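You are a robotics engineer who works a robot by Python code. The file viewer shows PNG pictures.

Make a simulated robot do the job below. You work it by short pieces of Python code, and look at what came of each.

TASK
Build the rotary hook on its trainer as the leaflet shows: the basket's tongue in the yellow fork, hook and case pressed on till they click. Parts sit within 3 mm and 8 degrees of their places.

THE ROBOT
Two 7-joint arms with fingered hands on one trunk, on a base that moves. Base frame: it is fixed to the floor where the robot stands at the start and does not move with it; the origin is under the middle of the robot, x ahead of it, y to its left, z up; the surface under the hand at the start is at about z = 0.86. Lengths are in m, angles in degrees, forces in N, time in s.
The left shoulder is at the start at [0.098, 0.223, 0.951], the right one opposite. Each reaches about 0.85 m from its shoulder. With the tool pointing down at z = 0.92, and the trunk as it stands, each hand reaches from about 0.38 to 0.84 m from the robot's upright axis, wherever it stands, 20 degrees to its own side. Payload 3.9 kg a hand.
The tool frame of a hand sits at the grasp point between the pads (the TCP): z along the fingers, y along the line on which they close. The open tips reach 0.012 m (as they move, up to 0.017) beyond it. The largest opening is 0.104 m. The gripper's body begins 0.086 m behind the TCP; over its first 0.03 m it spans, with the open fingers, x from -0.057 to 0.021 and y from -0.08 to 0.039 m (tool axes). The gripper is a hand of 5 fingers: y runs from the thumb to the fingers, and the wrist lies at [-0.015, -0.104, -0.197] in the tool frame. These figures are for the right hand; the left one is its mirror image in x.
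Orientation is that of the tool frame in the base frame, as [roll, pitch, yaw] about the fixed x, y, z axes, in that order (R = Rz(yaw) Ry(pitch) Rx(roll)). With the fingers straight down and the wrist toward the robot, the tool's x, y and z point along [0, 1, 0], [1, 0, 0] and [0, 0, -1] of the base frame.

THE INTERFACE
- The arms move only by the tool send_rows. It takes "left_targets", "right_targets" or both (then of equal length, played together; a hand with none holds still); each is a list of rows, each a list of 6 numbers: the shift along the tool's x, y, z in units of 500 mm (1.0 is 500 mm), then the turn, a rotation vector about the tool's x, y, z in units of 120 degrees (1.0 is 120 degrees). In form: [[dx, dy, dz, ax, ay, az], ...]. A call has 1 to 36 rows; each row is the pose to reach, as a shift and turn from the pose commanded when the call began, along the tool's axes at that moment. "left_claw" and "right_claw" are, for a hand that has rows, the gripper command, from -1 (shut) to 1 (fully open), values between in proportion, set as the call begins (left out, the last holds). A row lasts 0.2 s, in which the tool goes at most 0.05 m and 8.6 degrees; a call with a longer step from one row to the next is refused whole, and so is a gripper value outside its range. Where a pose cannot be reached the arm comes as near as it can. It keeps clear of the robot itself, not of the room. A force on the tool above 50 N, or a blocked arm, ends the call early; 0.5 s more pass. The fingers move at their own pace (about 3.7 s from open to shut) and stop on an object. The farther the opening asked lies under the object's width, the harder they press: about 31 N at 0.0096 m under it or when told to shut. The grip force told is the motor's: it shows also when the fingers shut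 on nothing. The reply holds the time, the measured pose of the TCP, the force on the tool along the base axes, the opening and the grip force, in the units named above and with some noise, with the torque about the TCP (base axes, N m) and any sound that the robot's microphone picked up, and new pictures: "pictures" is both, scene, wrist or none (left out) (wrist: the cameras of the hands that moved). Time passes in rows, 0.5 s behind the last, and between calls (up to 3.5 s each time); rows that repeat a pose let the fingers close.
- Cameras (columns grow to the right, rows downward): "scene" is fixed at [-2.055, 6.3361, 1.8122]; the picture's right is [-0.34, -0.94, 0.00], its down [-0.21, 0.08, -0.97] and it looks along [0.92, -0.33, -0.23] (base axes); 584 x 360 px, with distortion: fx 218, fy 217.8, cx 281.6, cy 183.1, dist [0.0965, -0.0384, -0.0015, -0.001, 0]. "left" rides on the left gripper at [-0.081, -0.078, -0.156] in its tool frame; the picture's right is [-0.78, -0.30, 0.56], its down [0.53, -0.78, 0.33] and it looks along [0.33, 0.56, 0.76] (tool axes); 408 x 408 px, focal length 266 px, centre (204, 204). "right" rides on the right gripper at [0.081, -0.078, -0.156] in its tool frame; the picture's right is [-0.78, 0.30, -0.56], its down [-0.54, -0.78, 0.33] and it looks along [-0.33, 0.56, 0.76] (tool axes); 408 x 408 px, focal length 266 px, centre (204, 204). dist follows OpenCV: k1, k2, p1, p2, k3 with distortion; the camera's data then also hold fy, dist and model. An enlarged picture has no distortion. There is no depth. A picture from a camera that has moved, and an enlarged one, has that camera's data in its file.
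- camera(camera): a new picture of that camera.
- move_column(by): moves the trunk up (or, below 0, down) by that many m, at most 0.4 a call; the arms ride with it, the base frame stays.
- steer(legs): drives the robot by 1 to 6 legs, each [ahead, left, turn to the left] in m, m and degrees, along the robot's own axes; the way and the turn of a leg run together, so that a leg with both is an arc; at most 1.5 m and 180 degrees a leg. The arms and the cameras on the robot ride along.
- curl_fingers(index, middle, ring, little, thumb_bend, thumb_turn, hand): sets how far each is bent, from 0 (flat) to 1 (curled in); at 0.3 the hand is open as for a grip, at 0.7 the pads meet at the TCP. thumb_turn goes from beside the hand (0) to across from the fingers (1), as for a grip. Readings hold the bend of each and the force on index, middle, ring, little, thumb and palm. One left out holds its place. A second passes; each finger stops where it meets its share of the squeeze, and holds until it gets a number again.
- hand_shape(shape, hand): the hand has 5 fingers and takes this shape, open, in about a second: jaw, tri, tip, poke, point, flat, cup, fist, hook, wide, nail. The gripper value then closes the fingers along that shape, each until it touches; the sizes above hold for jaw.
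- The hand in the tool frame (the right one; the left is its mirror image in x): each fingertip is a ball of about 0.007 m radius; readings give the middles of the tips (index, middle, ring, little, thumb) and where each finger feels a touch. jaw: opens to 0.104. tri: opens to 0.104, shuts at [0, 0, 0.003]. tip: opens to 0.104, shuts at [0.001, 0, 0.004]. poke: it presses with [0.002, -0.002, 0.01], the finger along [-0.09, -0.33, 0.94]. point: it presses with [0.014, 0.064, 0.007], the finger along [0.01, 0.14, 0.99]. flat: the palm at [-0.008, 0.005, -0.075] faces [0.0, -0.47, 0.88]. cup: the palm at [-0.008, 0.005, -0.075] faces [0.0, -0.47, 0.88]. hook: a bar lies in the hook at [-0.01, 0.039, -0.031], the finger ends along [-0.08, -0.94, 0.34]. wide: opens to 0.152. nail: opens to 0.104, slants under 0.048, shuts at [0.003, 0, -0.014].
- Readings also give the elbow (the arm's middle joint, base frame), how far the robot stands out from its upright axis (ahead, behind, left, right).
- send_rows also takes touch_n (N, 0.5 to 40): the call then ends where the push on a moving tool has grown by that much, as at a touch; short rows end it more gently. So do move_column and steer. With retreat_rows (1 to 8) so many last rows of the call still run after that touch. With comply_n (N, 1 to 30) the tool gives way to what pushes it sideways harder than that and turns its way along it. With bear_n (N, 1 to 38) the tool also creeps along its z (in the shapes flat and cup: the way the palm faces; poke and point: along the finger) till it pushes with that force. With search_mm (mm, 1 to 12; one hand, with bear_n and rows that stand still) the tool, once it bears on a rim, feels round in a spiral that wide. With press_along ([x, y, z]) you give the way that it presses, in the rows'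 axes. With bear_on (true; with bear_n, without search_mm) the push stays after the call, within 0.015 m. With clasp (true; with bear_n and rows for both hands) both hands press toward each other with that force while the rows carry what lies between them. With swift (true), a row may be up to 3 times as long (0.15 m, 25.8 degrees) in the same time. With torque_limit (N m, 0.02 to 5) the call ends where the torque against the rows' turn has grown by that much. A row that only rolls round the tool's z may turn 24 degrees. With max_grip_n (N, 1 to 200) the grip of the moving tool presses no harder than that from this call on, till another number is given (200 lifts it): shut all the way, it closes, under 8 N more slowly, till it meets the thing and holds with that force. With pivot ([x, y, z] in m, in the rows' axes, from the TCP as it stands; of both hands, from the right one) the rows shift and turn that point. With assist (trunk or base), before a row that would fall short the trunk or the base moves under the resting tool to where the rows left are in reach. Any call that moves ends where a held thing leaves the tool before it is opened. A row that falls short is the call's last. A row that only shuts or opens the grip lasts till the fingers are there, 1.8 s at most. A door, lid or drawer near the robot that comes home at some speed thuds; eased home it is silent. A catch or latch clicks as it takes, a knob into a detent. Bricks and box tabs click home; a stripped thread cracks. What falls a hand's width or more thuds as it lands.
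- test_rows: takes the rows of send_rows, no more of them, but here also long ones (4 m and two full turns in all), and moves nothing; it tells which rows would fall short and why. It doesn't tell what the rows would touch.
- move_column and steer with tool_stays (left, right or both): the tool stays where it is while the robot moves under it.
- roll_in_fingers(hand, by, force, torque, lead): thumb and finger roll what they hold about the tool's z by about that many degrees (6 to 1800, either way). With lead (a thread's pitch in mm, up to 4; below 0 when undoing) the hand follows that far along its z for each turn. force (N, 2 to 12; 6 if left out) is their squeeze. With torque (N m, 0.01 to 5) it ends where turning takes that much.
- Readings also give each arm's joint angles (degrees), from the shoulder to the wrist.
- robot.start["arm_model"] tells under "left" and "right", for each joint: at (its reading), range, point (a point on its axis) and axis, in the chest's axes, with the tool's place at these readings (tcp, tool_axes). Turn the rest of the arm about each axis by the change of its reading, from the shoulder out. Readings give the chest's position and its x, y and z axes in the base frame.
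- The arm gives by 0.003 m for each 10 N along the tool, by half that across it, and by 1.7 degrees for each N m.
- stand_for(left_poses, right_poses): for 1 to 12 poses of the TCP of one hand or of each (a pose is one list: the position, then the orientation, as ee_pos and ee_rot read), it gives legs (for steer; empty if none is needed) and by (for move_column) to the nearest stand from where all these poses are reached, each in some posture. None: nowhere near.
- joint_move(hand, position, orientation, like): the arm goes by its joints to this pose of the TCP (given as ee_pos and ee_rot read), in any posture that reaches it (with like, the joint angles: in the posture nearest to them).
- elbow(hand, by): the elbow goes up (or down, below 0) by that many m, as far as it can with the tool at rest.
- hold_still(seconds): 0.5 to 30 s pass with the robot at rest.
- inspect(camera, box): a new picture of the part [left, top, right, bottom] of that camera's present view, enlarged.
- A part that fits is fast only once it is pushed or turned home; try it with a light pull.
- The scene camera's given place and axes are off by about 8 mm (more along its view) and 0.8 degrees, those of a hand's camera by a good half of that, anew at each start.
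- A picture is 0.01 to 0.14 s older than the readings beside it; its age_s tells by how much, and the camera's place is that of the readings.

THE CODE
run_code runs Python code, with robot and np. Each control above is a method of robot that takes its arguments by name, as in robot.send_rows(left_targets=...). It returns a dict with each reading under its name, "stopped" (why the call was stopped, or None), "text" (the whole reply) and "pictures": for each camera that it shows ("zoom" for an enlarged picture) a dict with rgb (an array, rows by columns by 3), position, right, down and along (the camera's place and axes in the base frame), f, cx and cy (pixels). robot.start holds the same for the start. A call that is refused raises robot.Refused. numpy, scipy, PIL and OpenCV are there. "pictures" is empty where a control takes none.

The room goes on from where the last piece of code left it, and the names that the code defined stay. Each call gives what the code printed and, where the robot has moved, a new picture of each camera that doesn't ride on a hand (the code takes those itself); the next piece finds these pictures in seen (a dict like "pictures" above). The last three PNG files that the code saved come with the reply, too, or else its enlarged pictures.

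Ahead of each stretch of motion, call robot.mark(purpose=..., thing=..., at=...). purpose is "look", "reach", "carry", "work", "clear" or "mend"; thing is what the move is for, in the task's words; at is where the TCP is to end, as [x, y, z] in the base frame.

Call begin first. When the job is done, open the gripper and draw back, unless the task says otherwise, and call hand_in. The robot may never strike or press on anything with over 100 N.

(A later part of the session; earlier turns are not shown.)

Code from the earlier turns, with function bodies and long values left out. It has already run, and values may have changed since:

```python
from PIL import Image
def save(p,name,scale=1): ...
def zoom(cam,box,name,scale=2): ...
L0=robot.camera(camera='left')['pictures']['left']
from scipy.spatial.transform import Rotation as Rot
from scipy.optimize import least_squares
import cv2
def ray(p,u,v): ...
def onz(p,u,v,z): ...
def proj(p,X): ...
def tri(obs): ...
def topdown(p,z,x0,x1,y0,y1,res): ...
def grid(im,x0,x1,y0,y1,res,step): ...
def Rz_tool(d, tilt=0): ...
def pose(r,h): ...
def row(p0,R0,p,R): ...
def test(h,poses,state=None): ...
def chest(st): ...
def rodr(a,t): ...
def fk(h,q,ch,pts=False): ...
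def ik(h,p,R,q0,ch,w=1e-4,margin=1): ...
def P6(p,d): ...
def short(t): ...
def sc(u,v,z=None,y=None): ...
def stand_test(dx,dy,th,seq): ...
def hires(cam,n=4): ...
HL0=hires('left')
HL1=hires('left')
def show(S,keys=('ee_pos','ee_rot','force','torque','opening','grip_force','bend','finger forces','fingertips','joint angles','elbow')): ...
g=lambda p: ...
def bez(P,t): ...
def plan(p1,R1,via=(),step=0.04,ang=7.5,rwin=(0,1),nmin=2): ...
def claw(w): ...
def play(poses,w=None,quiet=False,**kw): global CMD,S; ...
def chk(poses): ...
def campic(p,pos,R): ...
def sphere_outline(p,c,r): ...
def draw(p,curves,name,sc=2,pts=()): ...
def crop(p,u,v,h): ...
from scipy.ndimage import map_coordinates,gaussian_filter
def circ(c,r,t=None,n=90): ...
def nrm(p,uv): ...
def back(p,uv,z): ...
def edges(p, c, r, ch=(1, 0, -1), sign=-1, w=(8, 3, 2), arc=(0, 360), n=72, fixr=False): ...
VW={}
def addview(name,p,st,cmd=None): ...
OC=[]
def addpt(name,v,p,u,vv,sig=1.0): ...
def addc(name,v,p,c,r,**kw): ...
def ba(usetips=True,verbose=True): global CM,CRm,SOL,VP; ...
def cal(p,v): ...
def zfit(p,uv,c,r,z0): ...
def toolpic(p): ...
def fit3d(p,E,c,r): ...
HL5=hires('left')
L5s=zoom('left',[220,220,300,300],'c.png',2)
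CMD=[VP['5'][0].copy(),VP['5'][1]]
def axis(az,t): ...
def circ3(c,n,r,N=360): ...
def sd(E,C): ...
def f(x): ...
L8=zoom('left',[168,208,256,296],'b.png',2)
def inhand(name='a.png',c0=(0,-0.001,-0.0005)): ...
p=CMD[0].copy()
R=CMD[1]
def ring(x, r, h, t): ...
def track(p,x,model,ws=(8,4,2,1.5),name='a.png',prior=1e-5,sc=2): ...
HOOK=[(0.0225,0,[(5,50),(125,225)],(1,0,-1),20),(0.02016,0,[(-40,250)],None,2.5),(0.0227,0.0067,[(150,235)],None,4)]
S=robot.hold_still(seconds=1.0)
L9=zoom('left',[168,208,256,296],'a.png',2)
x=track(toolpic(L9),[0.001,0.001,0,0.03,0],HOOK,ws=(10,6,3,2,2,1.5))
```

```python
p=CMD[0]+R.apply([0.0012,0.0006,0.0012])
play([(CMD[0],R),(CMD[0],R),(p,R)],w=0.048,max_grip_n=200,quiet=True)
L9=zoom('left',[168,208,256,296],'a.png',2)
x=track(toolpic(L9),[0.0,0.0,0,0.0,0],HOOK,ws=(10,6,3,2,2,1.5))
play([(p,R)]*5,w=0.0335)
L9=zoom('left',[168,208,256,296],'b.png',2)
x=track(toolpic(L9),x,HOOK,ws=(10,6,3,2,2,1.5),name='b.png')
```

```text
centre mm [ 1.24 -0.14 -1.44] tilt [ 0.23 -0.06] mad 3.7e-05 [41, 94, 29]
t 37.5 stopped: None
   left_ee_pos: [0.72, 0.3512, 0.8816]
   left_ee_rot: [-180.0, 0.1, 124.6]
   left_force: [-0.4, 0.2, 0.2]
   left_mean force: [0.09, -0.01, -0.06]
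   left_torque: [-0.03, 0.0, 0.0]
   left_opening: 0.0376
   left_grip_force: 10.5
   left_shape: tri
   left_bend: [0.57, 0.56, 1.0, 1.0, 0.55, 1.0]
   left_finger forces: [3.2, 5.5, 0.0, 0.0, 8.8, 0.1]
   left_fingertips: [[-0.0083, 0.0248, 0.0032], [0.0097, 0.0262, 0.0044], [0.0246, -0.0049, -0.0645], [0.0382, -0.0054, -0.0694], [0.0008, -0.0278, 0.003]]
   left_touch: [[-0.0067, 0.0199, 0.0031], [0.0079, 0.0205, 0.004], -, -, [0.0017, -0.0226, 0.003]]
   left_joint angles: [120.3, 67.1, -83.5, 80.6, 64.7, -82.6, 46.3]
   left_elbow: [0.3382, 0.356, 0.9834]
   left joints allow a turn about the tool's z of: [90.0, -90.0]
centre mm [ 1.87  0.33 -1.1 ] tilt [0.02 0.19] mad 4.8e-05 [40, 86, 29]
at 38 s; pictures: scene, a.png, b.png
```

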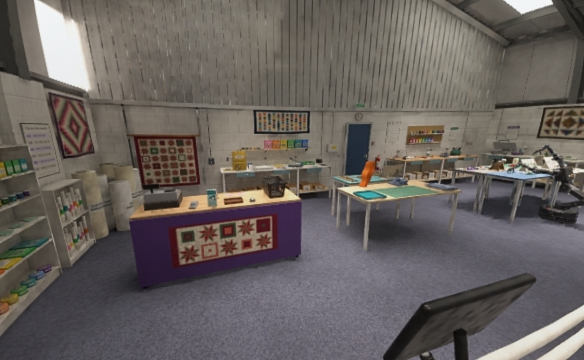

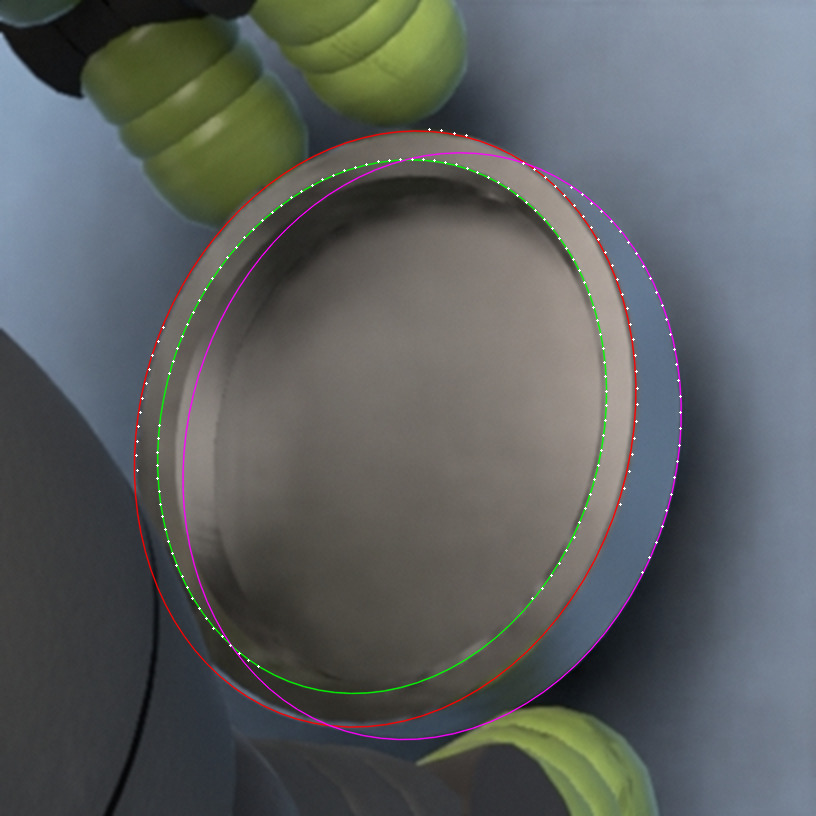

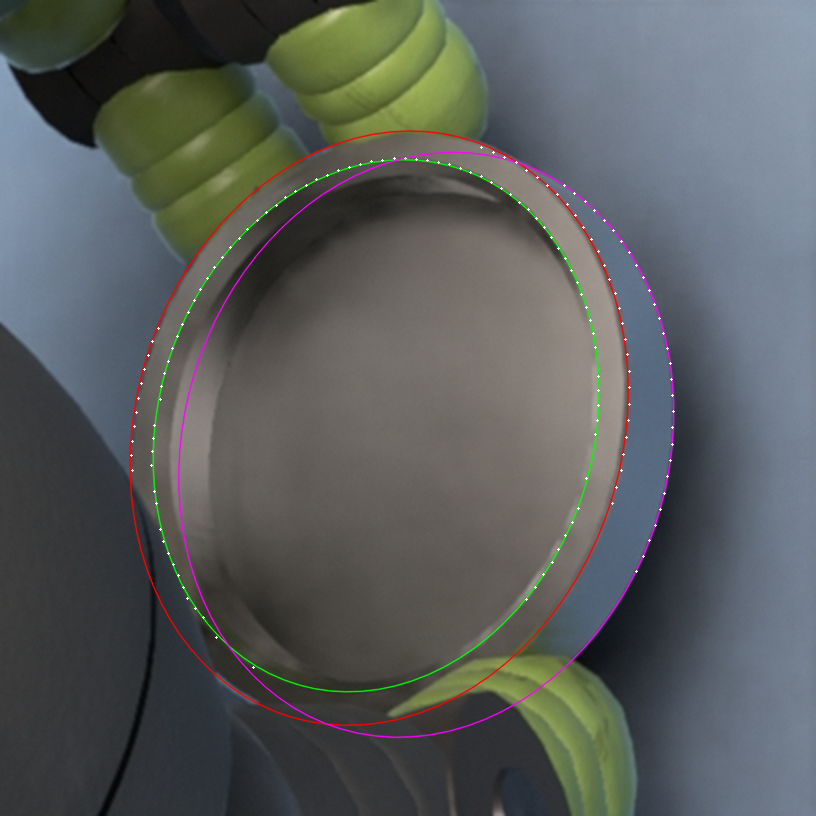

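```python
robot.mark(purpose='carry',thing='hook',at=[0.5278,0.0955,0.923])
play([(p+[0,0,z],R) for z in (0.003,0.007,0.010)])
L9=zoom('left',[168,208,256,296],'a.png',2)
x=track(toolpic(L9),x,HOOK,ws=(10,6,3,2,2,1.5))
S=robot.hold_still(seconds=1.0);show(S)
L9=zoom('left',[168,208,256,296],'b.png',2)
x=track(toolpic(L9),x,HOOK,ws=(10,6,3,2,2,1.5),name='b.png')
```

```text
t 38.7 stopped: None
   left_ee_pos: [0.7203, 0.3515, 0.8918]
   left_ee_rot: [179.9, 0.2, 124.6]
   left_force: [-0.3, -0.8, -0.3]
   left_torque: [0.02, -0.01, 0.02]
   left_opening: 0.0363
   left_grip_force: 11.5
   left_shape: tri
   left_bend: [0.56, 0.55, 1.0, 1.0, 0.56, 1.0]
   left_finger forces: [4.2, 6.6, 0.1, 0.0, 10.8, 0.0]
   left_fingertips: [[-0.0095, 0.0247, 0.0032], [0.0097, 0.0262, 0.0044], [0.0251, -0.0036, -0.0657], [0.0361, -0.0052, -0.0714], [0.0012, -0.0272, 0.0028]]
   left_touch: [[-0.0077, 0.0198, 0.0041], [0.0079, 0.0209, 0.0038], -, -, [0.0007, -0.0217, 0.0035]]
   left_joint angles: [121.2, 66.5, -82.9, 79.8, 64.8, -83.8, 45.5]
   left_elbow: [0.342, 0.3544, 0.9879]
   left joints allow a turn about the tool's z of: [90.0, -90.0]
centre mm [ 2.46  0.99 -0.28] tilt [-0.41  0.33] mad 4.8e-05 [40, 79, 29]
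t 39.7 stopped: None
   left_ee_pos: [0.7202, 0.3517, 0.8914]
   left_ee_rot: [-180.0, 0.1, 124.6]
   left_force: [0.4, 0.0, -0.6]
   left_mean force: [-0.02, -0.02, -0.82]
   left_torque: [-0.01, -0.02, 0.01]
   left_opening: 0.0372
   left_grip_force: 12.1
   left_shape: tri
   left_bend: [0.57, 0.56, 1.0, 1.0, 0.55, 1.0]
   left_finger forces: [3.9, 6.6, 0.0, 0.0, 10.4, 0.1]
   left_fingertips: [[-0.0083, 0.0243, 0.0038], [0.0082, 0.0253, 0.004], [0.0251, -0.0036, -0.0657], [0.0361, -0.0052, -0.0714], [0.0009, -0.0264, 0.0029]]
   left_touch: [[-0.0065, 0.0202, 0.004], [0.0078, 0.0213, 0.0038], -, -, [0.0005, -0.0228, 0.003]]
   left_joint angles: [121.2, 66.5, -82.9, 79.8, 64.8, -83.8, 45.4]
   left_elbow: [0.3408, 0.3529, 0.9897]
centre mm [2.5  0.93 0.07] tilt [1.17 0.55] mad 4.7e-05 [40, 80, 29]
at 40 s; pictures: scene, a.png, b.png
```

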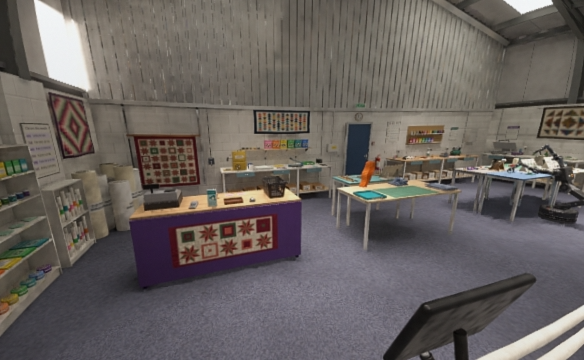

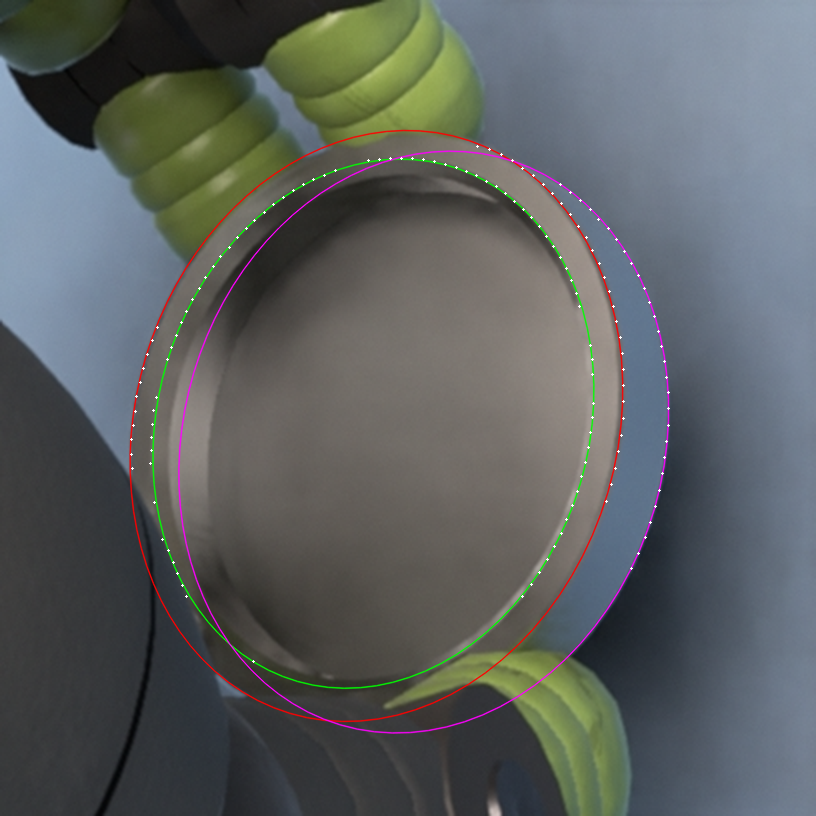

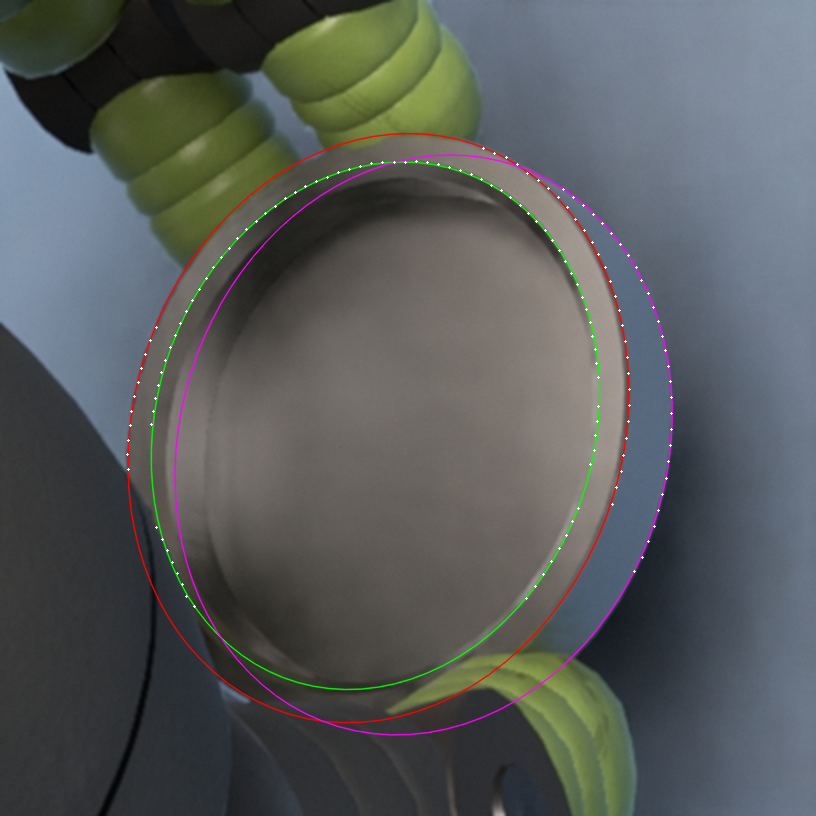

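```python
SH=SOL['shaft'][:3].copy()
R=Rz_tool(-97);tgt=np.r_[SH[:2],0.945]-R.apply([0.002,0.0003,0])
pl=plan(tgt,R,via=[[0.66,0.32,0.915],[0.53,0.22,0.955]],ang=8.3,rwin=(0,0.95))
print(len(pl),chk(pl))
play(pl)
L10=zoom('left',[168,208,256,296],'a.png',2)
x=track(toolpic(L10),x,HOOK,ws=(12,6,3,2,2,1.5))
HL10=hires('left');addview('10',HL10,S,list(CMD));save(HL10,'b.png',0.7)
```

```text
19 every row is in reach
t 43.9 stopped: None
   left_ee_pos: [0.5275, 0.0952, 0.9437]
   left_ee_rot: [179.9, -0.2, -6.9]
   left_force: [-0.1, -0.5, -0.6]
   left_torque: [-0.01, 0.0, 0.02]
   left_opening: 0.0363
   left_grip_force: 9.7
   left_shape: tri
   left_bend: [0.57, 0.56, 1.0, 1.0, 0.55, 1.0]
   left_finger forces: [3.5, 6.3, 0.1, 0.0, 9.8, 0.1]
   left_fingertips: [[-0.0089, 0.0252, 0.0038], [0.0087, 0.0259, 0.0044], [0.0251, -0.0036, -0.0657], [0.0361, -0.0052, -0.0714], [0.0008, -0.0263, 0.0025]]
   left_touch: [[-0.0073, 0.0195, 0.0049], [0.0081, 0.0208, 0.0043], -, -, [0.0008, -0.0222, 0.0029]]
   left_joint angles: [124.4, 66.6, -73.9, 102.8, 134.3, -94.5, -47.4]
   left_elbow: [0.337, 0.3567, 0.9981]
   left joints allow a turn about the tool's z of: [110.0, -220.0]
centre mm [ 2.31  0.67 -0.31] tilt [0.99 0.29] mad 4.5e-05 [40, 81, 29]
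10 [0.5269 0.0939 0.944 ] [0.5275 0.0952 0.9437] [-179.949    -0.2565   -6.854 ] [179.9  -0.2  -6.9] [0.5259 0.096  0.945 ]
at 44 s; pictures: scene, a.png, b.png
```

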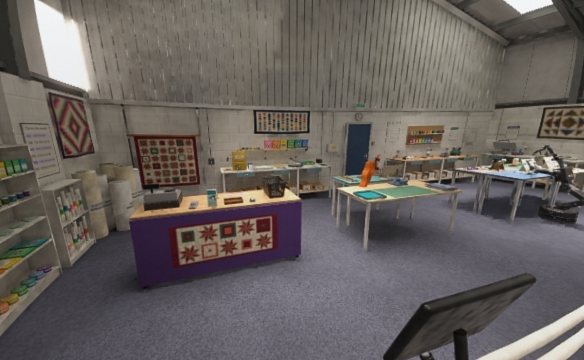

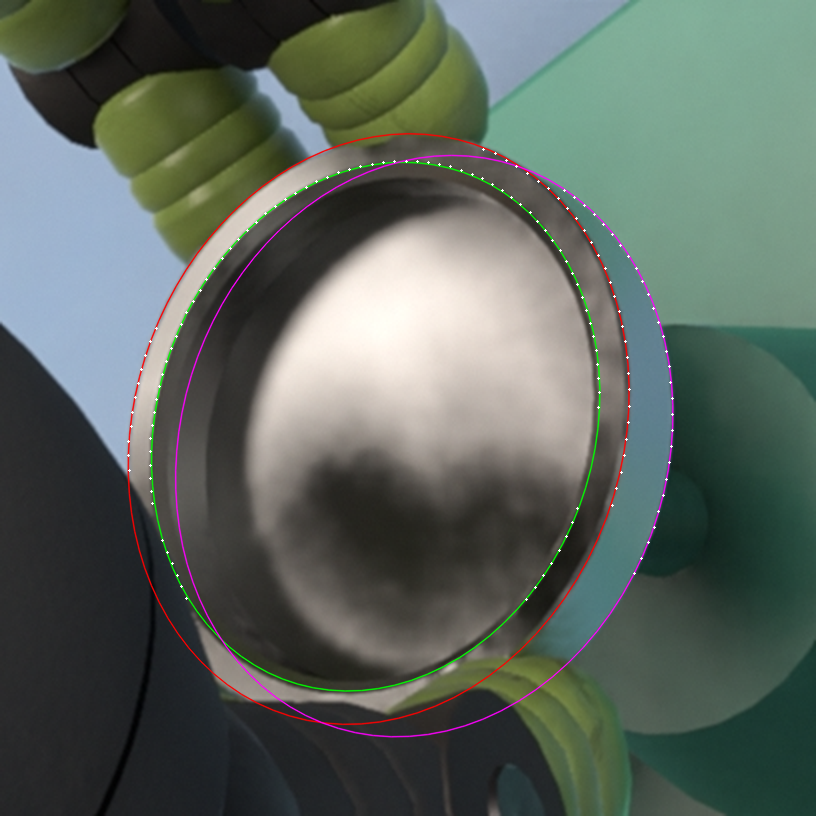

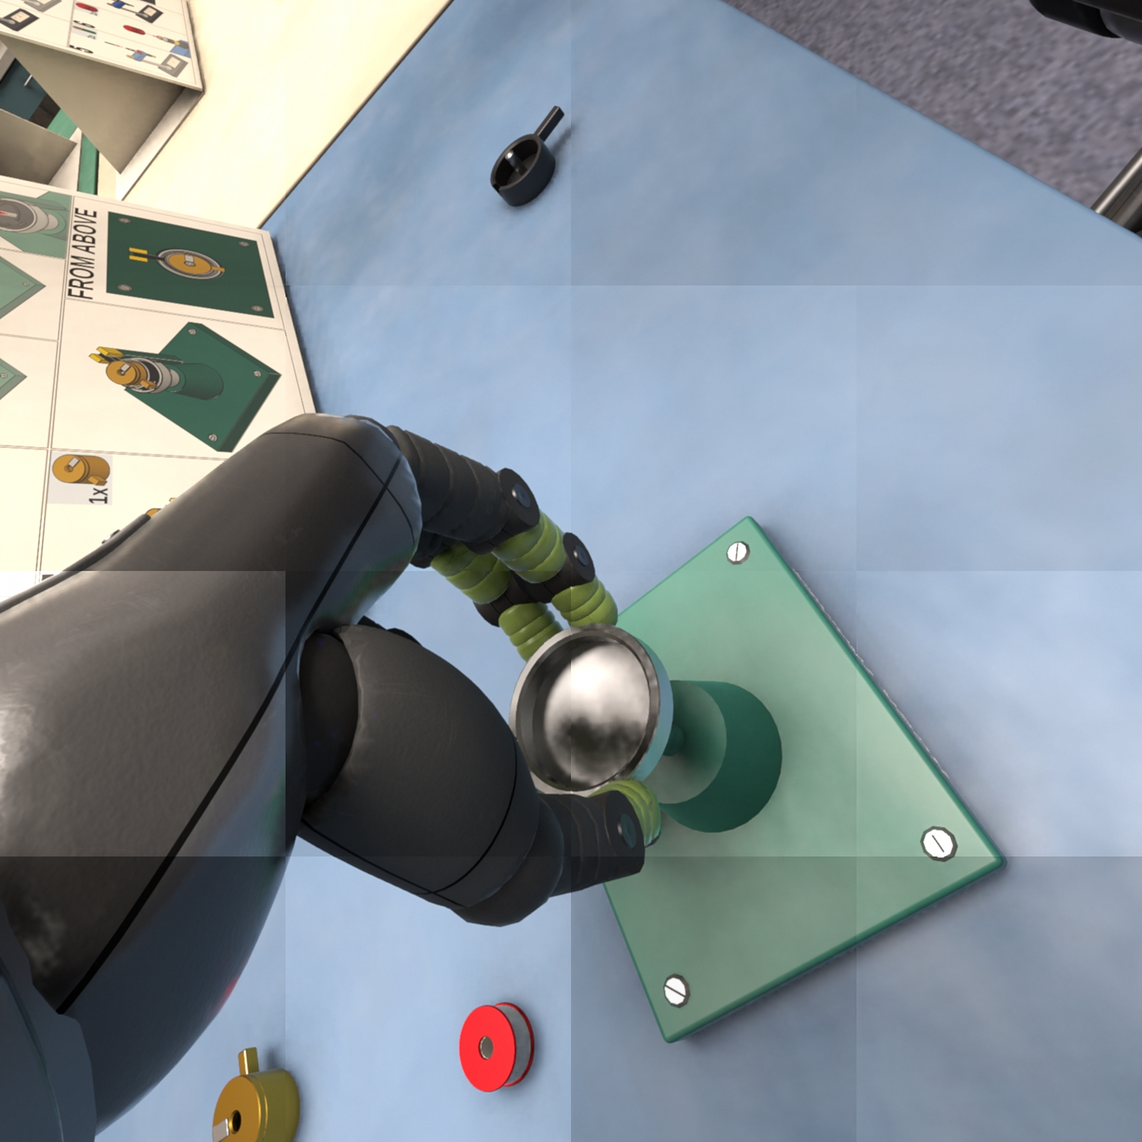

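```python
ba(True,False)
q5=cal(HL5,'5');zs_=SOL['screw'][2]
SCR={'sFR':onz(q5,710/.7,641/.7,zs_),'sNR':onz(q5,958/.7,611/.7,zs_),'sFL':onz(q5,713/.7,946/.7,zs_),'sNL':onz(q5,1010/.7,982/.7,zs_)}
def auto(name,v,P,c,r,h=40,**kw):
    q=cal(P,v);uv=proj(q,c[:3])[0];cc=crop(q,uv[0],uv[1],h)
    return cv2.resize(addc(name,v,cc,c[:3],r,**kw),(240,240),interpolation=cv2.INTER_NEAREST)
ims=[]
for v,P,ns in [('0',HL0,['sFR','sFL','sNL']),('1',HL1,list(SCR)),('5',HL5,list(SCR)),('10',HL10,['sNR','sFL','sNL'])]:
    for n in ns: ims.append(auto(n,v,P,SCR[n],0.0033,ch=(1,1,1),w=(7,4,2,2)))
ims.append(auto('cone','10',HL10,SOL['cone'],0.018,h=110,ch=(1,0,0),w=(7,3,2),arc=(95,225)))
ims.append(auto('bob2','10',HL10,SOL['bob2'],0.0124,h=90,ch=(1,-1,0),w=(7,3,2)))
Image.fromarray(np.vstack([np.hstack(ims[i:i+4]) for i in (0,4,8,12)])).save('a.png')
ba()
tp,tR=VP['10']
print('shaft top in tool',tR.inv().apply(SOL['shaft'][:3]-tp)*1e3)
xc=x[:3]-np.array([0.5,0.7,1.1])*1e-3
print('hub in tool',(xc+0.0227*np.array([x[3],x[4],1]))*1e3)
```

```text
sFR 0 [0.5704 0.0398 0.8723] 0.00347 70
sFL 0 [0.5736 0.1481 0.8723] 0.00349 71
sNL 0 [0.4854 0.1509 0.8723] 0.0035 69
sFR 1 [0.5703 0.04   0.8723] 0.00353 68
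sNR 1 [0.4821 0.0427 0.8723] 0.00349 66
sFL 1 [0.5735 0.1482 0.8723] 0.00344 72
sNL 1 [0.4854 0.1509 0.8723] 0.00346 71
sFR 5 [0.5704 0.0398 0.8723] 0.00344 72
sNR 5 [0.4822 0.0425 0.8723] 0.00345 71
sFL 5 [0.5738 0.1481 0.8723] 0.00343 70
sNL 5 [0.4856 0.1509 0.8723] 0.0034 72
sNR 10 [0.4822 0.0425 0.8723] 0.00342 72
sFL 10 [0.5737 0.1482 0.8723] 0.00339 69
sNL 10 [0.4855 0.1508 0.8723] 0.00344 69
cone 10 [0.528  0.0955 0.8997] 0.01802 24
bob2 10 [0.6486 0.133  0.8703] 0.01238 65
cost 37.06070161382651 mount mm [3.6822 0.2345 0.6161] [0.4328 0.4445 1.11  ] deg [-0.5289  0.0759 -0.1505] [0.0608 0.0743 0.1   ]
 view 0 [0.4315 0.2477 1.2039] [-179.93    0.     89.89] [ 0.12  0.1  -0.02] [-0.   -0.05  0.  ] 
 view 1 [0.5317 0.0841 1.2036] [-179.74   -0.     89.78] [-0.01 -0.25 -0.03] [-0.01  0.01 -0.02] 
 view 2 [0.841  0.0296 0.9255] [-179.75    0.2    69.92] [-0.27 -0.7  -0.4 ] [0.01 0.02 0.01] [-1.97 -0.39  0.45]
 view 3 [0.8468 0.0337 0.8825] [-179.75    0.19   69.89] [0.26 0.83 0.42] [0.02 0.   0.  ] [-2.7  -0.84  0.45]
 view 5 [0.5576 0.0885 0.9786] [-179.84    0.23   22.8 ] [-0.02  0.05  0.62] [0.01 0.05 0.05] [0.01 0.22 0.66]
 view 6 [0.7201 0.3099 0.9703] [179.74   0.    89.88] [ 0. -0.  0.] [ 0. -0. -0.] [ 0.06 -0.06  0.35]
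 view 7 [0.6898 0.3634 0.905 ] [179.96  -0.    64.06] [ 0.19  0.03 -1.14] [-0.01  0.    0.  ] [ 1.1  -1.33 -0.54]
 view 8 [0.719  0.3521 0.8825] [179.87   0.16 124.8 ] [-0.19 -0.03  0.24] [-0. -0. -0.] [ 0.07  0.16 -0.74]
 view 10 [0.5271 0.0946 0.9439] [179.94  -0.27  -6.92] [-0.09  0.03  0.03] [-0.04 -0.04 -0.04] [ 1.22 -1.47 -1.13]
  hook [0.8492 0.0362 0.8828 0.0225] [0.52 0.54 1.19 0.05]
  case [0.7716 0.1076 0.8788 0.0151] [0.54 0.46 1.26 0.06]
  bob [0.6624 0.1419 0.8704 0.0124] [0.44 0.39 1.26 0.05]
  shaft [0.5278 0.0955 0.9118 0.0036] [0.38 0.37 1.22 0.03]
  cone [0.5278 0.0955 0.8998 0.018 ] [0.37 0.38 1.22 0.04]
  lf [ 0.8429 -0.0839  0.8631] [0.72 0.63 1.35]
  wd [ 0.9759 -0.0433  0.8707] [2.31 0.84 2.28]
  lug [0.7713 0.0831 0.8734] [0.48 0.53 1.31]
  inner [ 1.1619 -0.0491  0.8695] [5.6  1.14 3.42]
  forkL [0.5629 0.1008 0.9333] [0.5  0.38 1.4 ]
  forkR [0.5624 0.0881 0.9334] [0.49 0.38 1.39]
  screw [0.5704 0.0399 0.8723] [0.52 0.44 1.45]
  bob2 [0.6487 0.1328 0.8704 0.0124] [0.48 0.38 1.26 0.04]
  lf2 [ 0.6501 -0.0779  0.8648] [0.77 0.6  1.57]
  hook2 [0.7189 0.3512 0.8828 0.0225] [0.5  0.48 1.19 0.06]
  sFR [0.5702 0.04   0.8727 0.0035] [0.43 0.4  1.26 0.04]
  sFL [0.5736 0.1481 0.8725 0.0034] [0.4  0.37 1.26 0.03]
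  sNL [0.4854 0.1509 0.8726 0.0034] [0.38 0.42 1.28 0.03]
  sNR [0.4821 0.0427 0.8727 0.0034] [0.4  0.45 1.24 0.03]
shaft top in tool [ 0.4368 -1.0582 32.0466]
hub in tool [ 2.2026  0.0882 21.2894]
at 44 s; pictures: a.png
```

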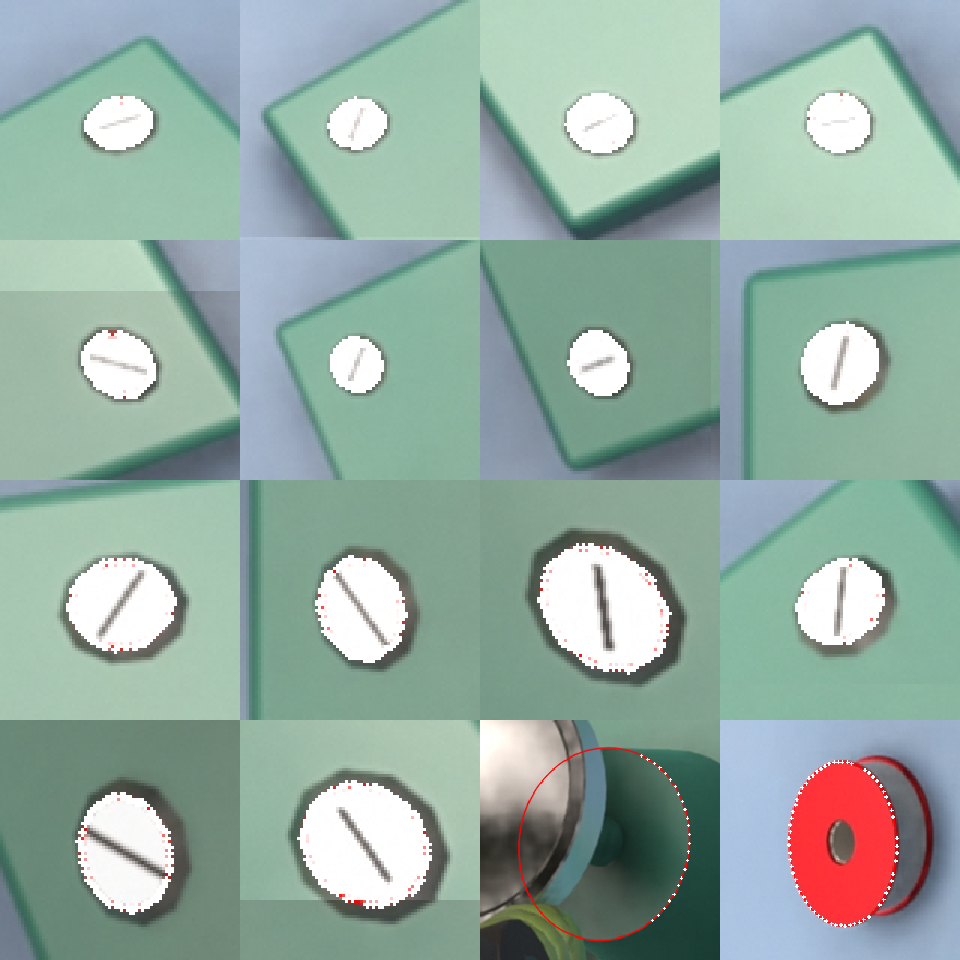

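```python
R=CMD[1];p0=CMD[0]+R.apply([-0.0018,-0.0012,0])
pl=[(p0+[0,0,-z],R) for z in (0.003,0.006,0.008,0.010,0.012,0.014,0.016,0.018,0.020,0.022,0.024)]
robot.mark(purpose='carry',thing='hook',at=[0.526,0.0955,0.921])
play(pl,touch_n=3)
L11=zoom('left',[168,208,256,296],'a.png',2)
x=track(toolpic(L11),x,HOOK,ws=(12,6,3,2,2,1.5))
def locate(v,ns=('sFR','sNR','sFL','sNL')):
    global HLv
    first=True;ims=[]
    p=robot.camera(camera='left')['pictures']['left'];addview(v,p,S,list(CMD))
    VP[v]=(VW[v]['p'],VW[v]['R']);obs=[]
    for n in ns:
        uv=proj(cal(p,v),SOL[n][:3])[0]
        if uv.min()<8 or uv.max()>400: continue
        l,t=np.clip(uv-34,0,340).astype(int)
        z=robot.inspect(camera='left',box=[int(l),int(t),int(l+68),int(t+68)])['pictures']['zoom'];q=cal(z,v)
        uu=proj(q,circ(SOL[n][:3],0.0015,n=12)).astype(int)
        if np.median(z['rgb'][uu[:,1],uu[:,0]].min(1))<170: continue
        c,r,E=edges(q,SOL[n][:3],0.0034,ch=(1,1,1),w=(12,6,3,2))
        if abs(r-0.0034)>0.00015 or len(E)<50: continue
        obs.append((SOL[n][:3],nrm(q,proj(q,c))[0]));OC.append((n,v,nrm(q,E),0.4/q['f']*np.sqrt(len(E)/4)))
    def f(d):
        Rr=Rot.from_rotvec(d[3:])*VW[v]['R'];pp=VW[v]['p']+d[:3];res=[d[:3]/0.0006,d[3:]/np.radians(0.07)]
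        for X,m in obs:
            Y=(Rr*CRm).inv().apply(X-pp-Rr.apply(CM));res.append((Y[:2]/Y[2]-m[:2])/2.5e-4)
        return np.concatenate(res)
    s=least_squares(f,np.zeros(6),x_scale=1e-3);VP[v]=(VW[v]['p']+s.x[:3],Rot.from_rotvec(s.x[3:])*VW[v]['R'])
    print('located',len(obs),'screws',VP[v][0],VP[v][1].as_euler('xyz',degrees=True).round(2),'cost',round(s.cost,1));return VP[v]
tp,tR=locate('11')
BI=np.array([0.5,0.7,1.1])*1e-3
print('hook top',tp+tR.apply(x[:3]-BI),'home z',SOL['cone'][2]+0.0227)
```

```text
t 47.0 stopped: stopped in row 11 (left hand): the force on the tool changed by as much as was asked; the commanded pose now lies on the row's line, as far along as the tool got
   left_ee_pos: [0.5237, 0.0967, 0.9228]
   left_ee_rot: [179.8, -0.2, -6.9]
   left_force: [1.9, -1.6, 0.8]
   left_torque: [-0.01, -0.02, 0.01]
   left_opening: 0.0361
   left_grip_force: 10.2
   left_shape: tri
   left_bend: [0.57, 0.56, 1.0, 1.0, 0.57, 1.0]
   left_finger forces: [4.3, 7.0, 0.0, 0.0, 10.0, 0.0]
   left_fingertips: [[-0.008, 0.0239, 0.004], [0.0087, 0.0259, 0.0044], [0.0251, -0.0036, -0.0657], [0.0361, -0.0052, -0.0714], [0.0008, -0.0263, 0.0025]]
   left_touch: [[-0.0068, 0.0204, 0.0042], [0.0083, 0.0213, 0.0045], -, -, [0.0004, -0.0228, 0.0035]]
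   left_joint angles: [121.7, 68.6, -74.1, 105.3, 133.1, -92.4, -48.8]
   left_elbow: [0.3304, 0.3562, 0.9885]
   left joints allow a turn about the tool's z of: [120.0, -220.0]
   stopped in row 11 (left hand): the force on the tool changed by as much as was asked; the commanded pose now lies on the row's line, as far along as the tool got
centre mm [ 2.39  0.18 -1.26] tilt [1.08 0.09] mad 4.2e-05 [35, 80, 29]
11 [0.5246 0.0964 0.9226] [0.5237 0.0967 0.9228] [179.9483  -0.2122  -6.8237] [179.8  -0.2  -6.9] [0.5237 0.0967 0.9228]
located 4 screws [0.5252 0.096  0.9224] [179.86  -0.23  -6.87] cost 2.4
hook top [0.5271 0.0963 0.9248] home z 0.9225402615370218
at 47 s; pictures: scene, a.png
```

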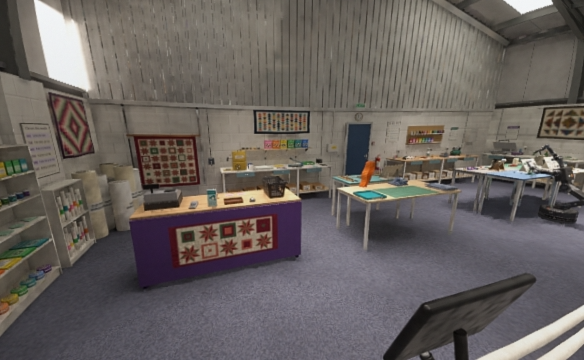

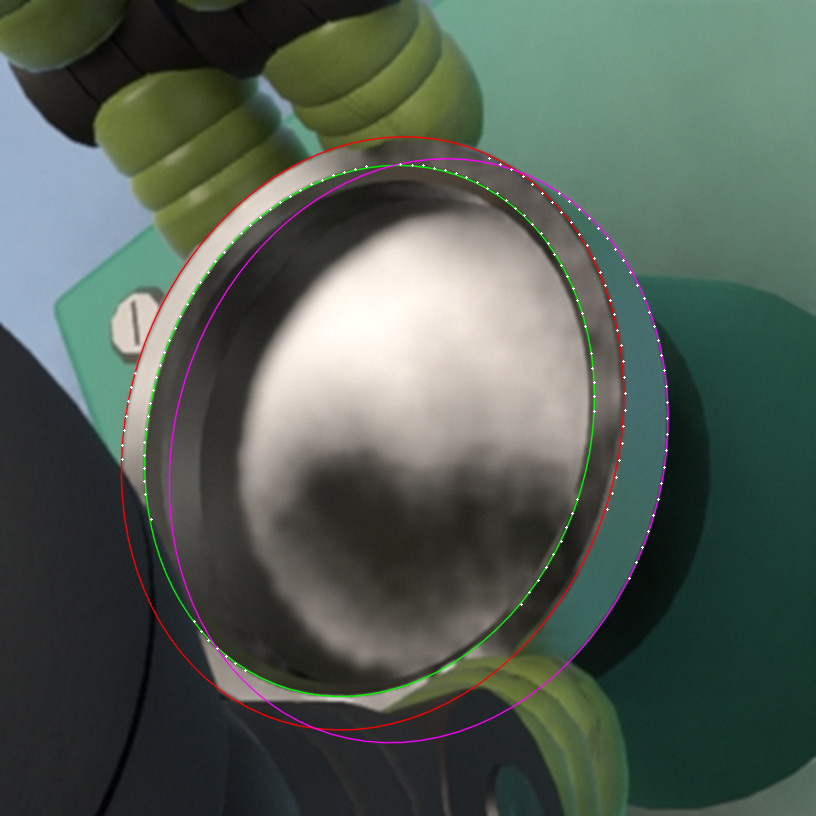

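```python
CMD=[tp.copy(),R];p0=tp+[0.0004,-0.0004,0]
robot.mark(purpose='work',thing='hook',at=[0.5256,0.0956,0.920])
play([(p0+[0,0,-z],R) for z in (0.001,0.002,0.003,0.004,0.005,0.006,0.006)],touch_n=14)
L12=zoom('left',[168,208,256,296],'a.png',2)
x=track(toolpic(L12),x,HOOK,ws=(14,6,3,2,2,1.5))
tp,tR=locate('12',('sNR','sFL','sNL'))
print('hook top',tp+tR.apply(x[:3]-BI),'home z',SOL['cone'][2]+0.0227)
```

```text
t 48.5 stopped: None
   left_ee_pos: [0.5259, 0.0954, 0.9206]
   left_ee_rot: [180.0, -0.3, -7.0]
   left_force: [2.7, 0.4, 8.4]
   left_torque: [-0.01, -0.01, -0.04]
   left_opening: 0.0367
   left_grip_force: 10.6
   left_shape: tri
   left_bend: [0.57, 0.56, 1.0, 1.0, 0.56, 1.0]
   left_finger forces: [4.1, 6.5, 0.1, 0.0, 11.4, 0.1]
   left_fingertips: [[-0.008, 0.0239, 0.004], [0.0086, 0.0241, 0.0044], [0.0251, -0.0036, -0.0657], [0.0361, -0.0052, -0.0714], [0.0008, -0.0263, 0.0025]]
   left_touch: [[-0.0058, 0.0204, 0.0046], [0.0081, 0.0214, 0.0049], -, -, [0.0011, -0.0215, 0.0036]]
   left_joint angles: [121.2, 68.8, -74.1, 105.6, 132.8, -91.9, -49.2]
   left_elbow: [0.3283, 0.3599, 0.9843]
   left joints allow a turn about the tool's z of: [120.0, -220.0]
   heard: snap
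centre mm [ 2.77  0.04 -2.52] tilt [-0.21  0.3 ] mad 3.9e-05 [35, 82, 29]
12 [0.5265 0.0953 0.9194] [0.5259 0.0954 0.9206] [179.8072  -0.4786  -6.8034] [180.   -0.3  -7. ] [0.5256 0.0956 0.9164]
located 3 screws [0.5255 0.0954 0.9195] [179.88  -0.38  -6.88] cost 1.3
hook top [0.5278 0.0958 0.9232] home z 0.9225402615370218
at 49 s; pictures: scene, a.png
```

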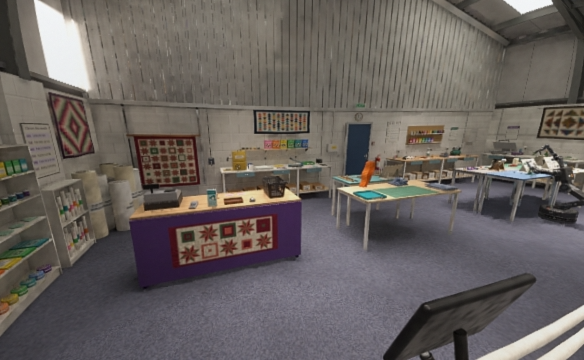

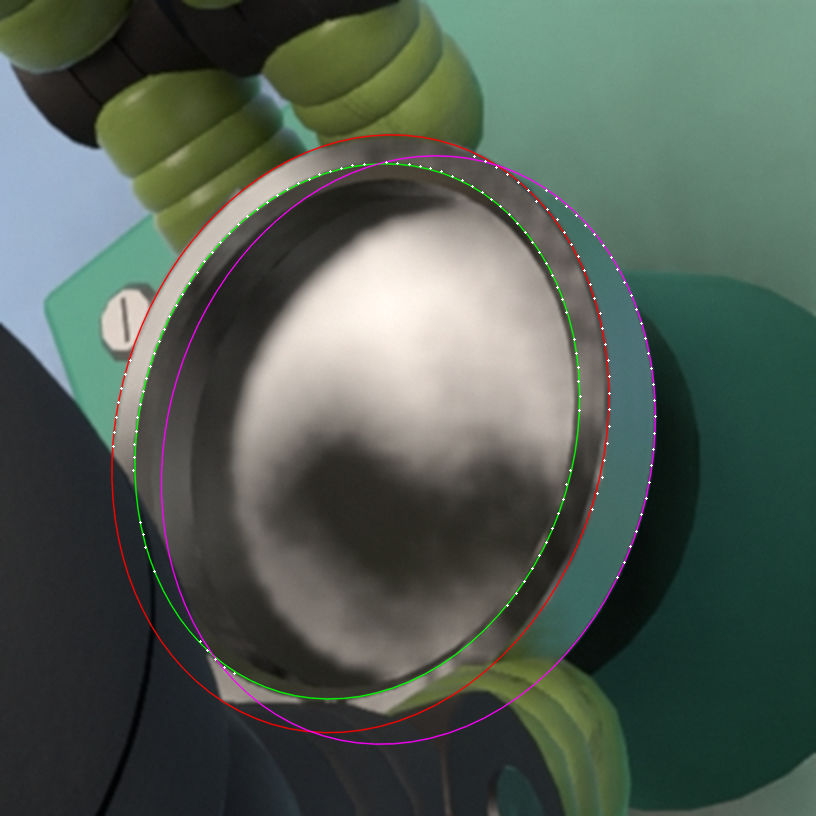

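```python
p0=CMD[0]+[0.0004,0,0]
play([(p0+[0,0,z],R) for z in (0.003,0.005,0.0062,0.0062,0.0062)])
L13=zoom('left',[168,208,256,296],'a.png',2)
x=track(toolpic(L13),x,HOOK,ws=(14,6,3,2,2,1.5))
tp,tR=locate('13',('sNR','sFL','sNL'))
print('hook top',tp+tR.apply(x[:3]-BI))
uv=proj(cal(L0,'13'),[0.455,-0.25,0.868])[0]
L13b=zoom('left',[uv[0]-30,uv[1]-34,uv[0]+30,uv[1]+26],'b.png',2.5)
```

```text
t 49.7 stopped: None
   left_ee_pos: [0.5262, 0.0961, 0.9224]
   left_ee_rot: [180.0, -0.2, -6.9]
   left_force: [1.6, -1.7, -4.7]
   left_mean force: [1.41, -1.43, -3.15]
   left_torque: [0.01, -0.03, -0.02]
   left_opening: 0.036
   left_grip_force: 8.6
   left_shape: tri
   left_bend: [0.56, 0.55, 1.0, 1.0, 0.57, 1.0]
   left_finger forces: [3.1, 5.5, 0.0, 0.0, 7.1, 0.0]
   left_fingertips: [[-0.0095, 0.0255, 0.0038], [0.0087, 0.0261, 0.004], [0.0251, -0.0036, -0.0657], [0.0361, -0.0052, -0.0714], [0.0002, -0.0272, 0.0026]]
   left_touch: [[-0.007, 0.0199, 0.0045], [0.0083, 0.0205, 0.004], -, -, [0.0007, -0.0217, 0.0029]]
   left_joint angles: [121.4, 68.5, -73.8, 105.3, 133.0, -92.4, -48.9]
   left_elbow: [0.3313, 0.3629, 0.9857]
   left joints allow a turn about the tool's z of: [120.0, -220.0]
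centre mm [ 2.36  0.33 -0.93] tilt [-0.15  0.24] mad 3.8e-05 [37, 84, 29]
13 [0.5253 0.0963 0.9214] [0.5262 0.0961 0.9224] [179.9832  -0.1694  -6.9746] [180.   -0.2  -6.9] [0.526  0.0956 0.9226]
located 3 screws [0.5258 0.0959 0.9215] [179.97  -0.18  -6.94] cost 0.6
hook top [0.5277 0.096  0.9236]
at 50 s; pictures: scene, a.png, b.png
```

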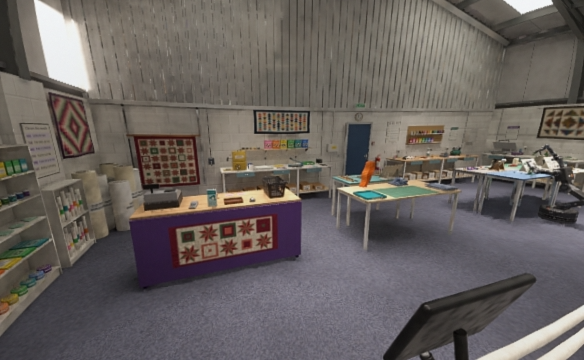

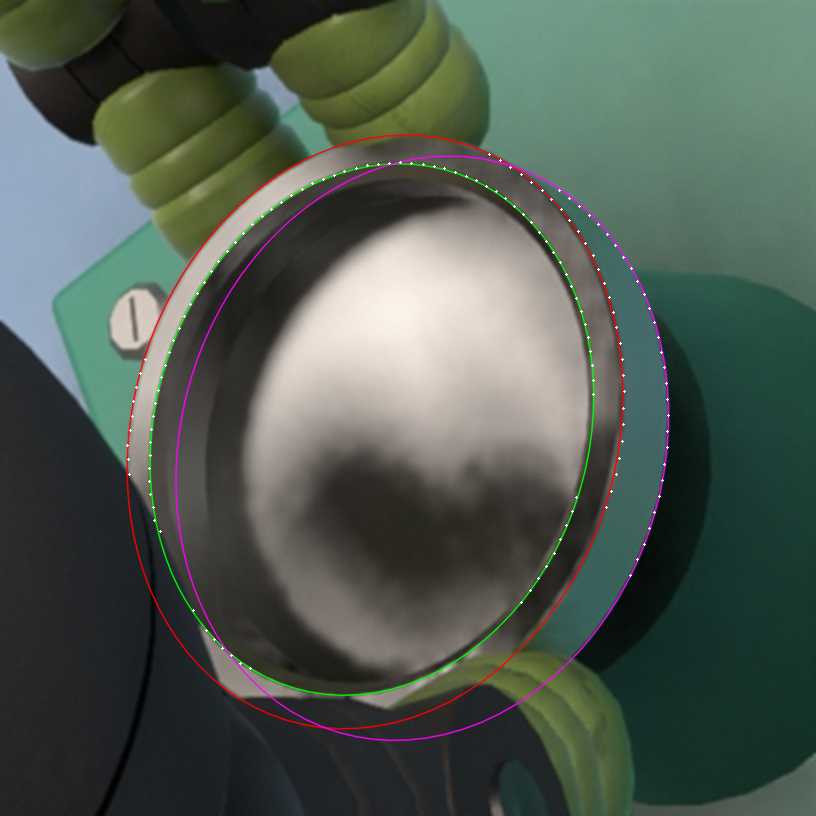

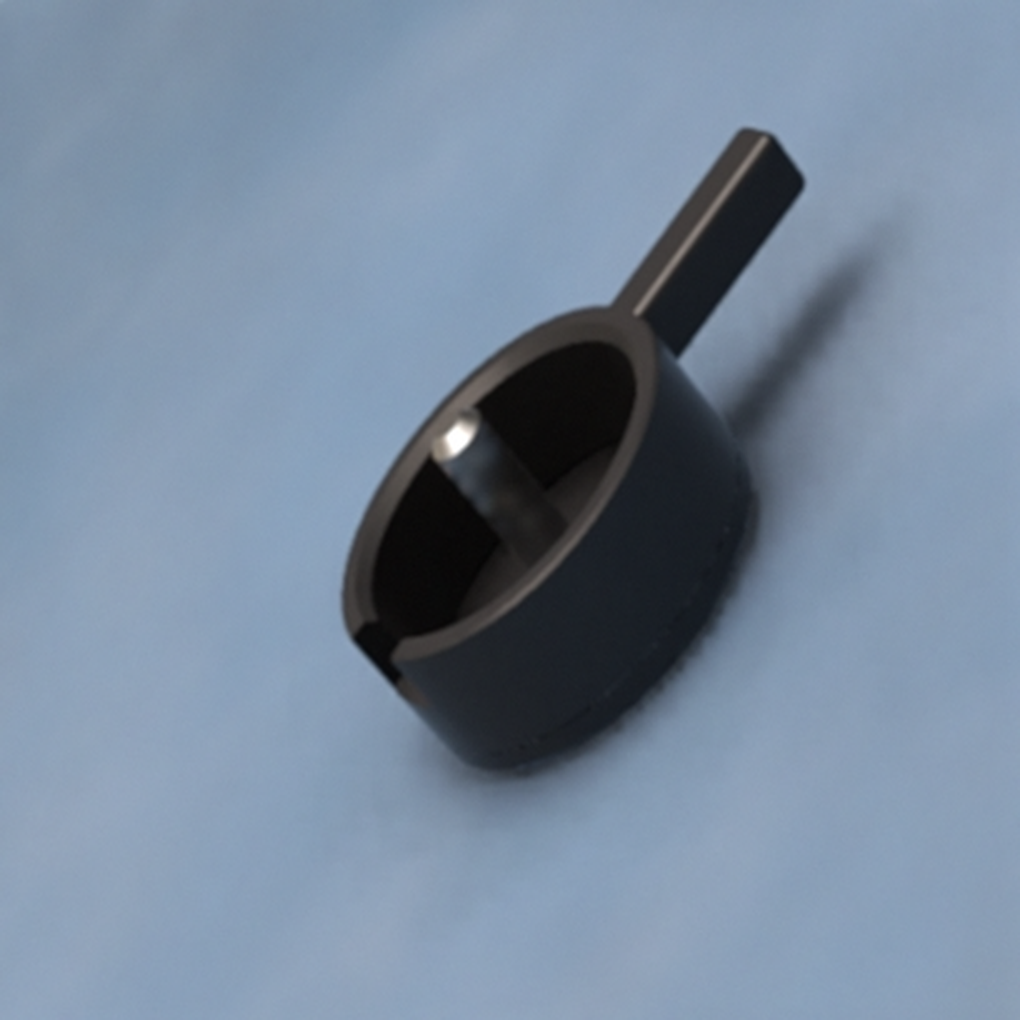

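```python
q=cal(L13b,'13');TZ=0.8604
top=np.array([(342,600),(355,545),(400,465),(480,370),(550,320),(600,306),(655,345),(655,400),(610,490),(540,585),(470,638),(420,660)])/2.5
bot=np.array([(480,768),(520,770),(580,742),(650,688),(715,610),(750,530),(753,490)])/2.5
f=lambda x:np.r_[np.linalg.norm(back(q,top,x[2])[:,:2]-x[:2],axis=1)-x[3],np.linalg.norm(back(q,bot,TZ+0.0004)[:,:2]-x[:2],axis=1)-x[3]]
s=least_squares(f,[0.455,-0.25,0.876,0.0187]);B=s.x;print(B,s.fun.std())
X=back(q,np.array([757,132])/2.5,B[2])[0]-B[:3];print('tongue',np.degrees(np.arctan2(X[1],X[0])),np.hypot(*X[:2]))
o,d=ray(q,455/2.5,434/2.5);l=((B[:2]-o[:2])@d[:2])/(d[:2]@d[:2]);print('post top',o+d*l)
E=back(q,np.array([770,136])/2.5,B[2])[0];o,d=ray(q,806/2.5,184/2.5);l=((E[:2]-o[:2])@d[:2])/(d[:2]@d[:2]);print('tongue bottom',o+d*l)
q=cal(L5s,'5')
for uv in [(90,415),(88,472),(205,412),(205,472),(85,572),(85,628),(205,570),(205,630)]:
    X=back(q,np.array(uv)/2,0.9330)[0]-SOL['shaft'][:3];print(Rot.from_euler('z',1.77,degrees=True).apply(X)[:2]*1e3,end=' ')
E=back(q,np.array([208,570])/2,0.933)[0];o,d=ray(q,270/2,590/2);l=((E[:2]-o[:2])@d[:2])/(d[:2]@d[:2]);print('\nfork floor',o+d*l)
for d1 in (-110,-100,-90):
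    print(d1,chk([(np.array(p),Rz_tool(d)) for p,d in [([0.52,0.05,0.96],-97),([B[0],B[1],0.92],d1),([B[0],B[1],0.875],d1),([B[0],B[1],0.92],d1),([0.50,-0.08,0.94],d1+82),([0.528,0.095,0.955],d1+165),([0.528,0.095,0.93],d1+165)]]))
```

```text
[ 0.4505 -0.2509  0.8747  0.0186] 0.00034024721629369634
tongue -167.36088353548533 0.03754856031424833
post top [ 0.4506 -0.2509  0.8806]
tongue bottom [ 0.4133 -0.2567  0.8695]
[40.4249 -8.773 ] [40.4823 -4.0435] [29.6865 -8.5165] [29.6385 -3.6622] [40.5332  4.0841] [40.4045  8.5434] [29.5617  4.0973] [29.5157  8.7474] 
fork floor [0.5572 0.0989 0.9215]
-110 every row is in reach
-100 every row is in reach
-90 every row is in reach
at 50 s; pictures: scene
```

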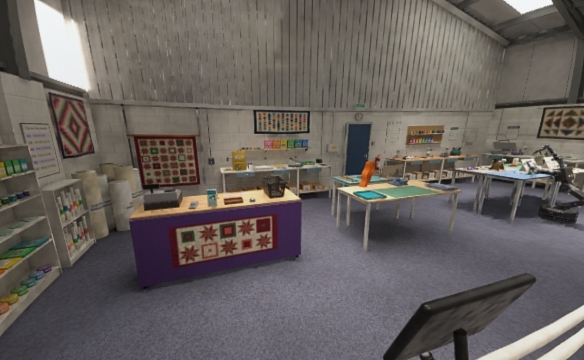

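```python
robot.mark(purpose='clear',thing='hook',at=[0.526,0.0956,0.945])
p0=CMD[0].copy()
play([(p0+[0,0,z],R) for z in (-0.001,-0.001,-0.001)],w=0.056,quiet=True)
robot.mark(purpose='reach',thing='basket',at=[B[0],B[1],0.875])
pl=plan([B[0],B[1],0.903],Rz_tool(-100),via=[p0+[0,0,0.085],[0.46,-0.22,0.95]])
print(np.array([p for p,_ in pl[:5]]))
play(pl)
L14=zoom('left',[175,195,275,295],'a.png',2.5);addview('14',L14,S,list(CMD))
```

```text
[[ 0.5254  0.093   0.9341]
 [ 0.5217  0.0752  0.9517]
 [ 0.5141  0.0392  0.9628]
 [ 0.5062  0.0015  0.9658]
 [ 0.4982 -0.0363  0.9649]]
t 53.9 stopped: None
   left_ee_pos: [0.4487, -0.2507, 0.9023]
   left_ee_rot: [-179.7, -0.2, -9.5]
   left_force: [0.1, 0.3, -0.7]
   left_torque: [0.0, 0.0, 0.0]
   left_opening: 0.0562
   left_grip_force: 0.0
   left_shape: tri
   left_bend: [0.48, 0.48, 0.95, 0.96, 0.48, 1.0]
   left_finger forces: [0.0, 0.0, 0.0, 0.0, 0.0, 0.0]
   left_fingertips: [[-0.0081, 0.036, 0.0039], [0.009, 0.0356, 0.0031], [0.0249, -0.0075, -0.0562], [0.0357, -0.0089, -0.0617], [0.0002, -0.0359, 0.0032]]
   left_joint angles: [131.0, 19.3, -83.3, 112.7, 117.6, -57.8, -4.6]
   left_elbow: [0.4893, 0.1534, 1.0695]
   left joints allow a turn about the tool's z of: [130.0, -60.0]
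14 [ 0.449  -0.2513  0.9021] [ 0.4487 -0.2507  0.9023] [-179.62     -0.115    -9.6105] [-179.7   -0.2   -9.5] [ 0.4505 -0.2509  0.903 ]
at 54 s; pictures: scene, a.png
```

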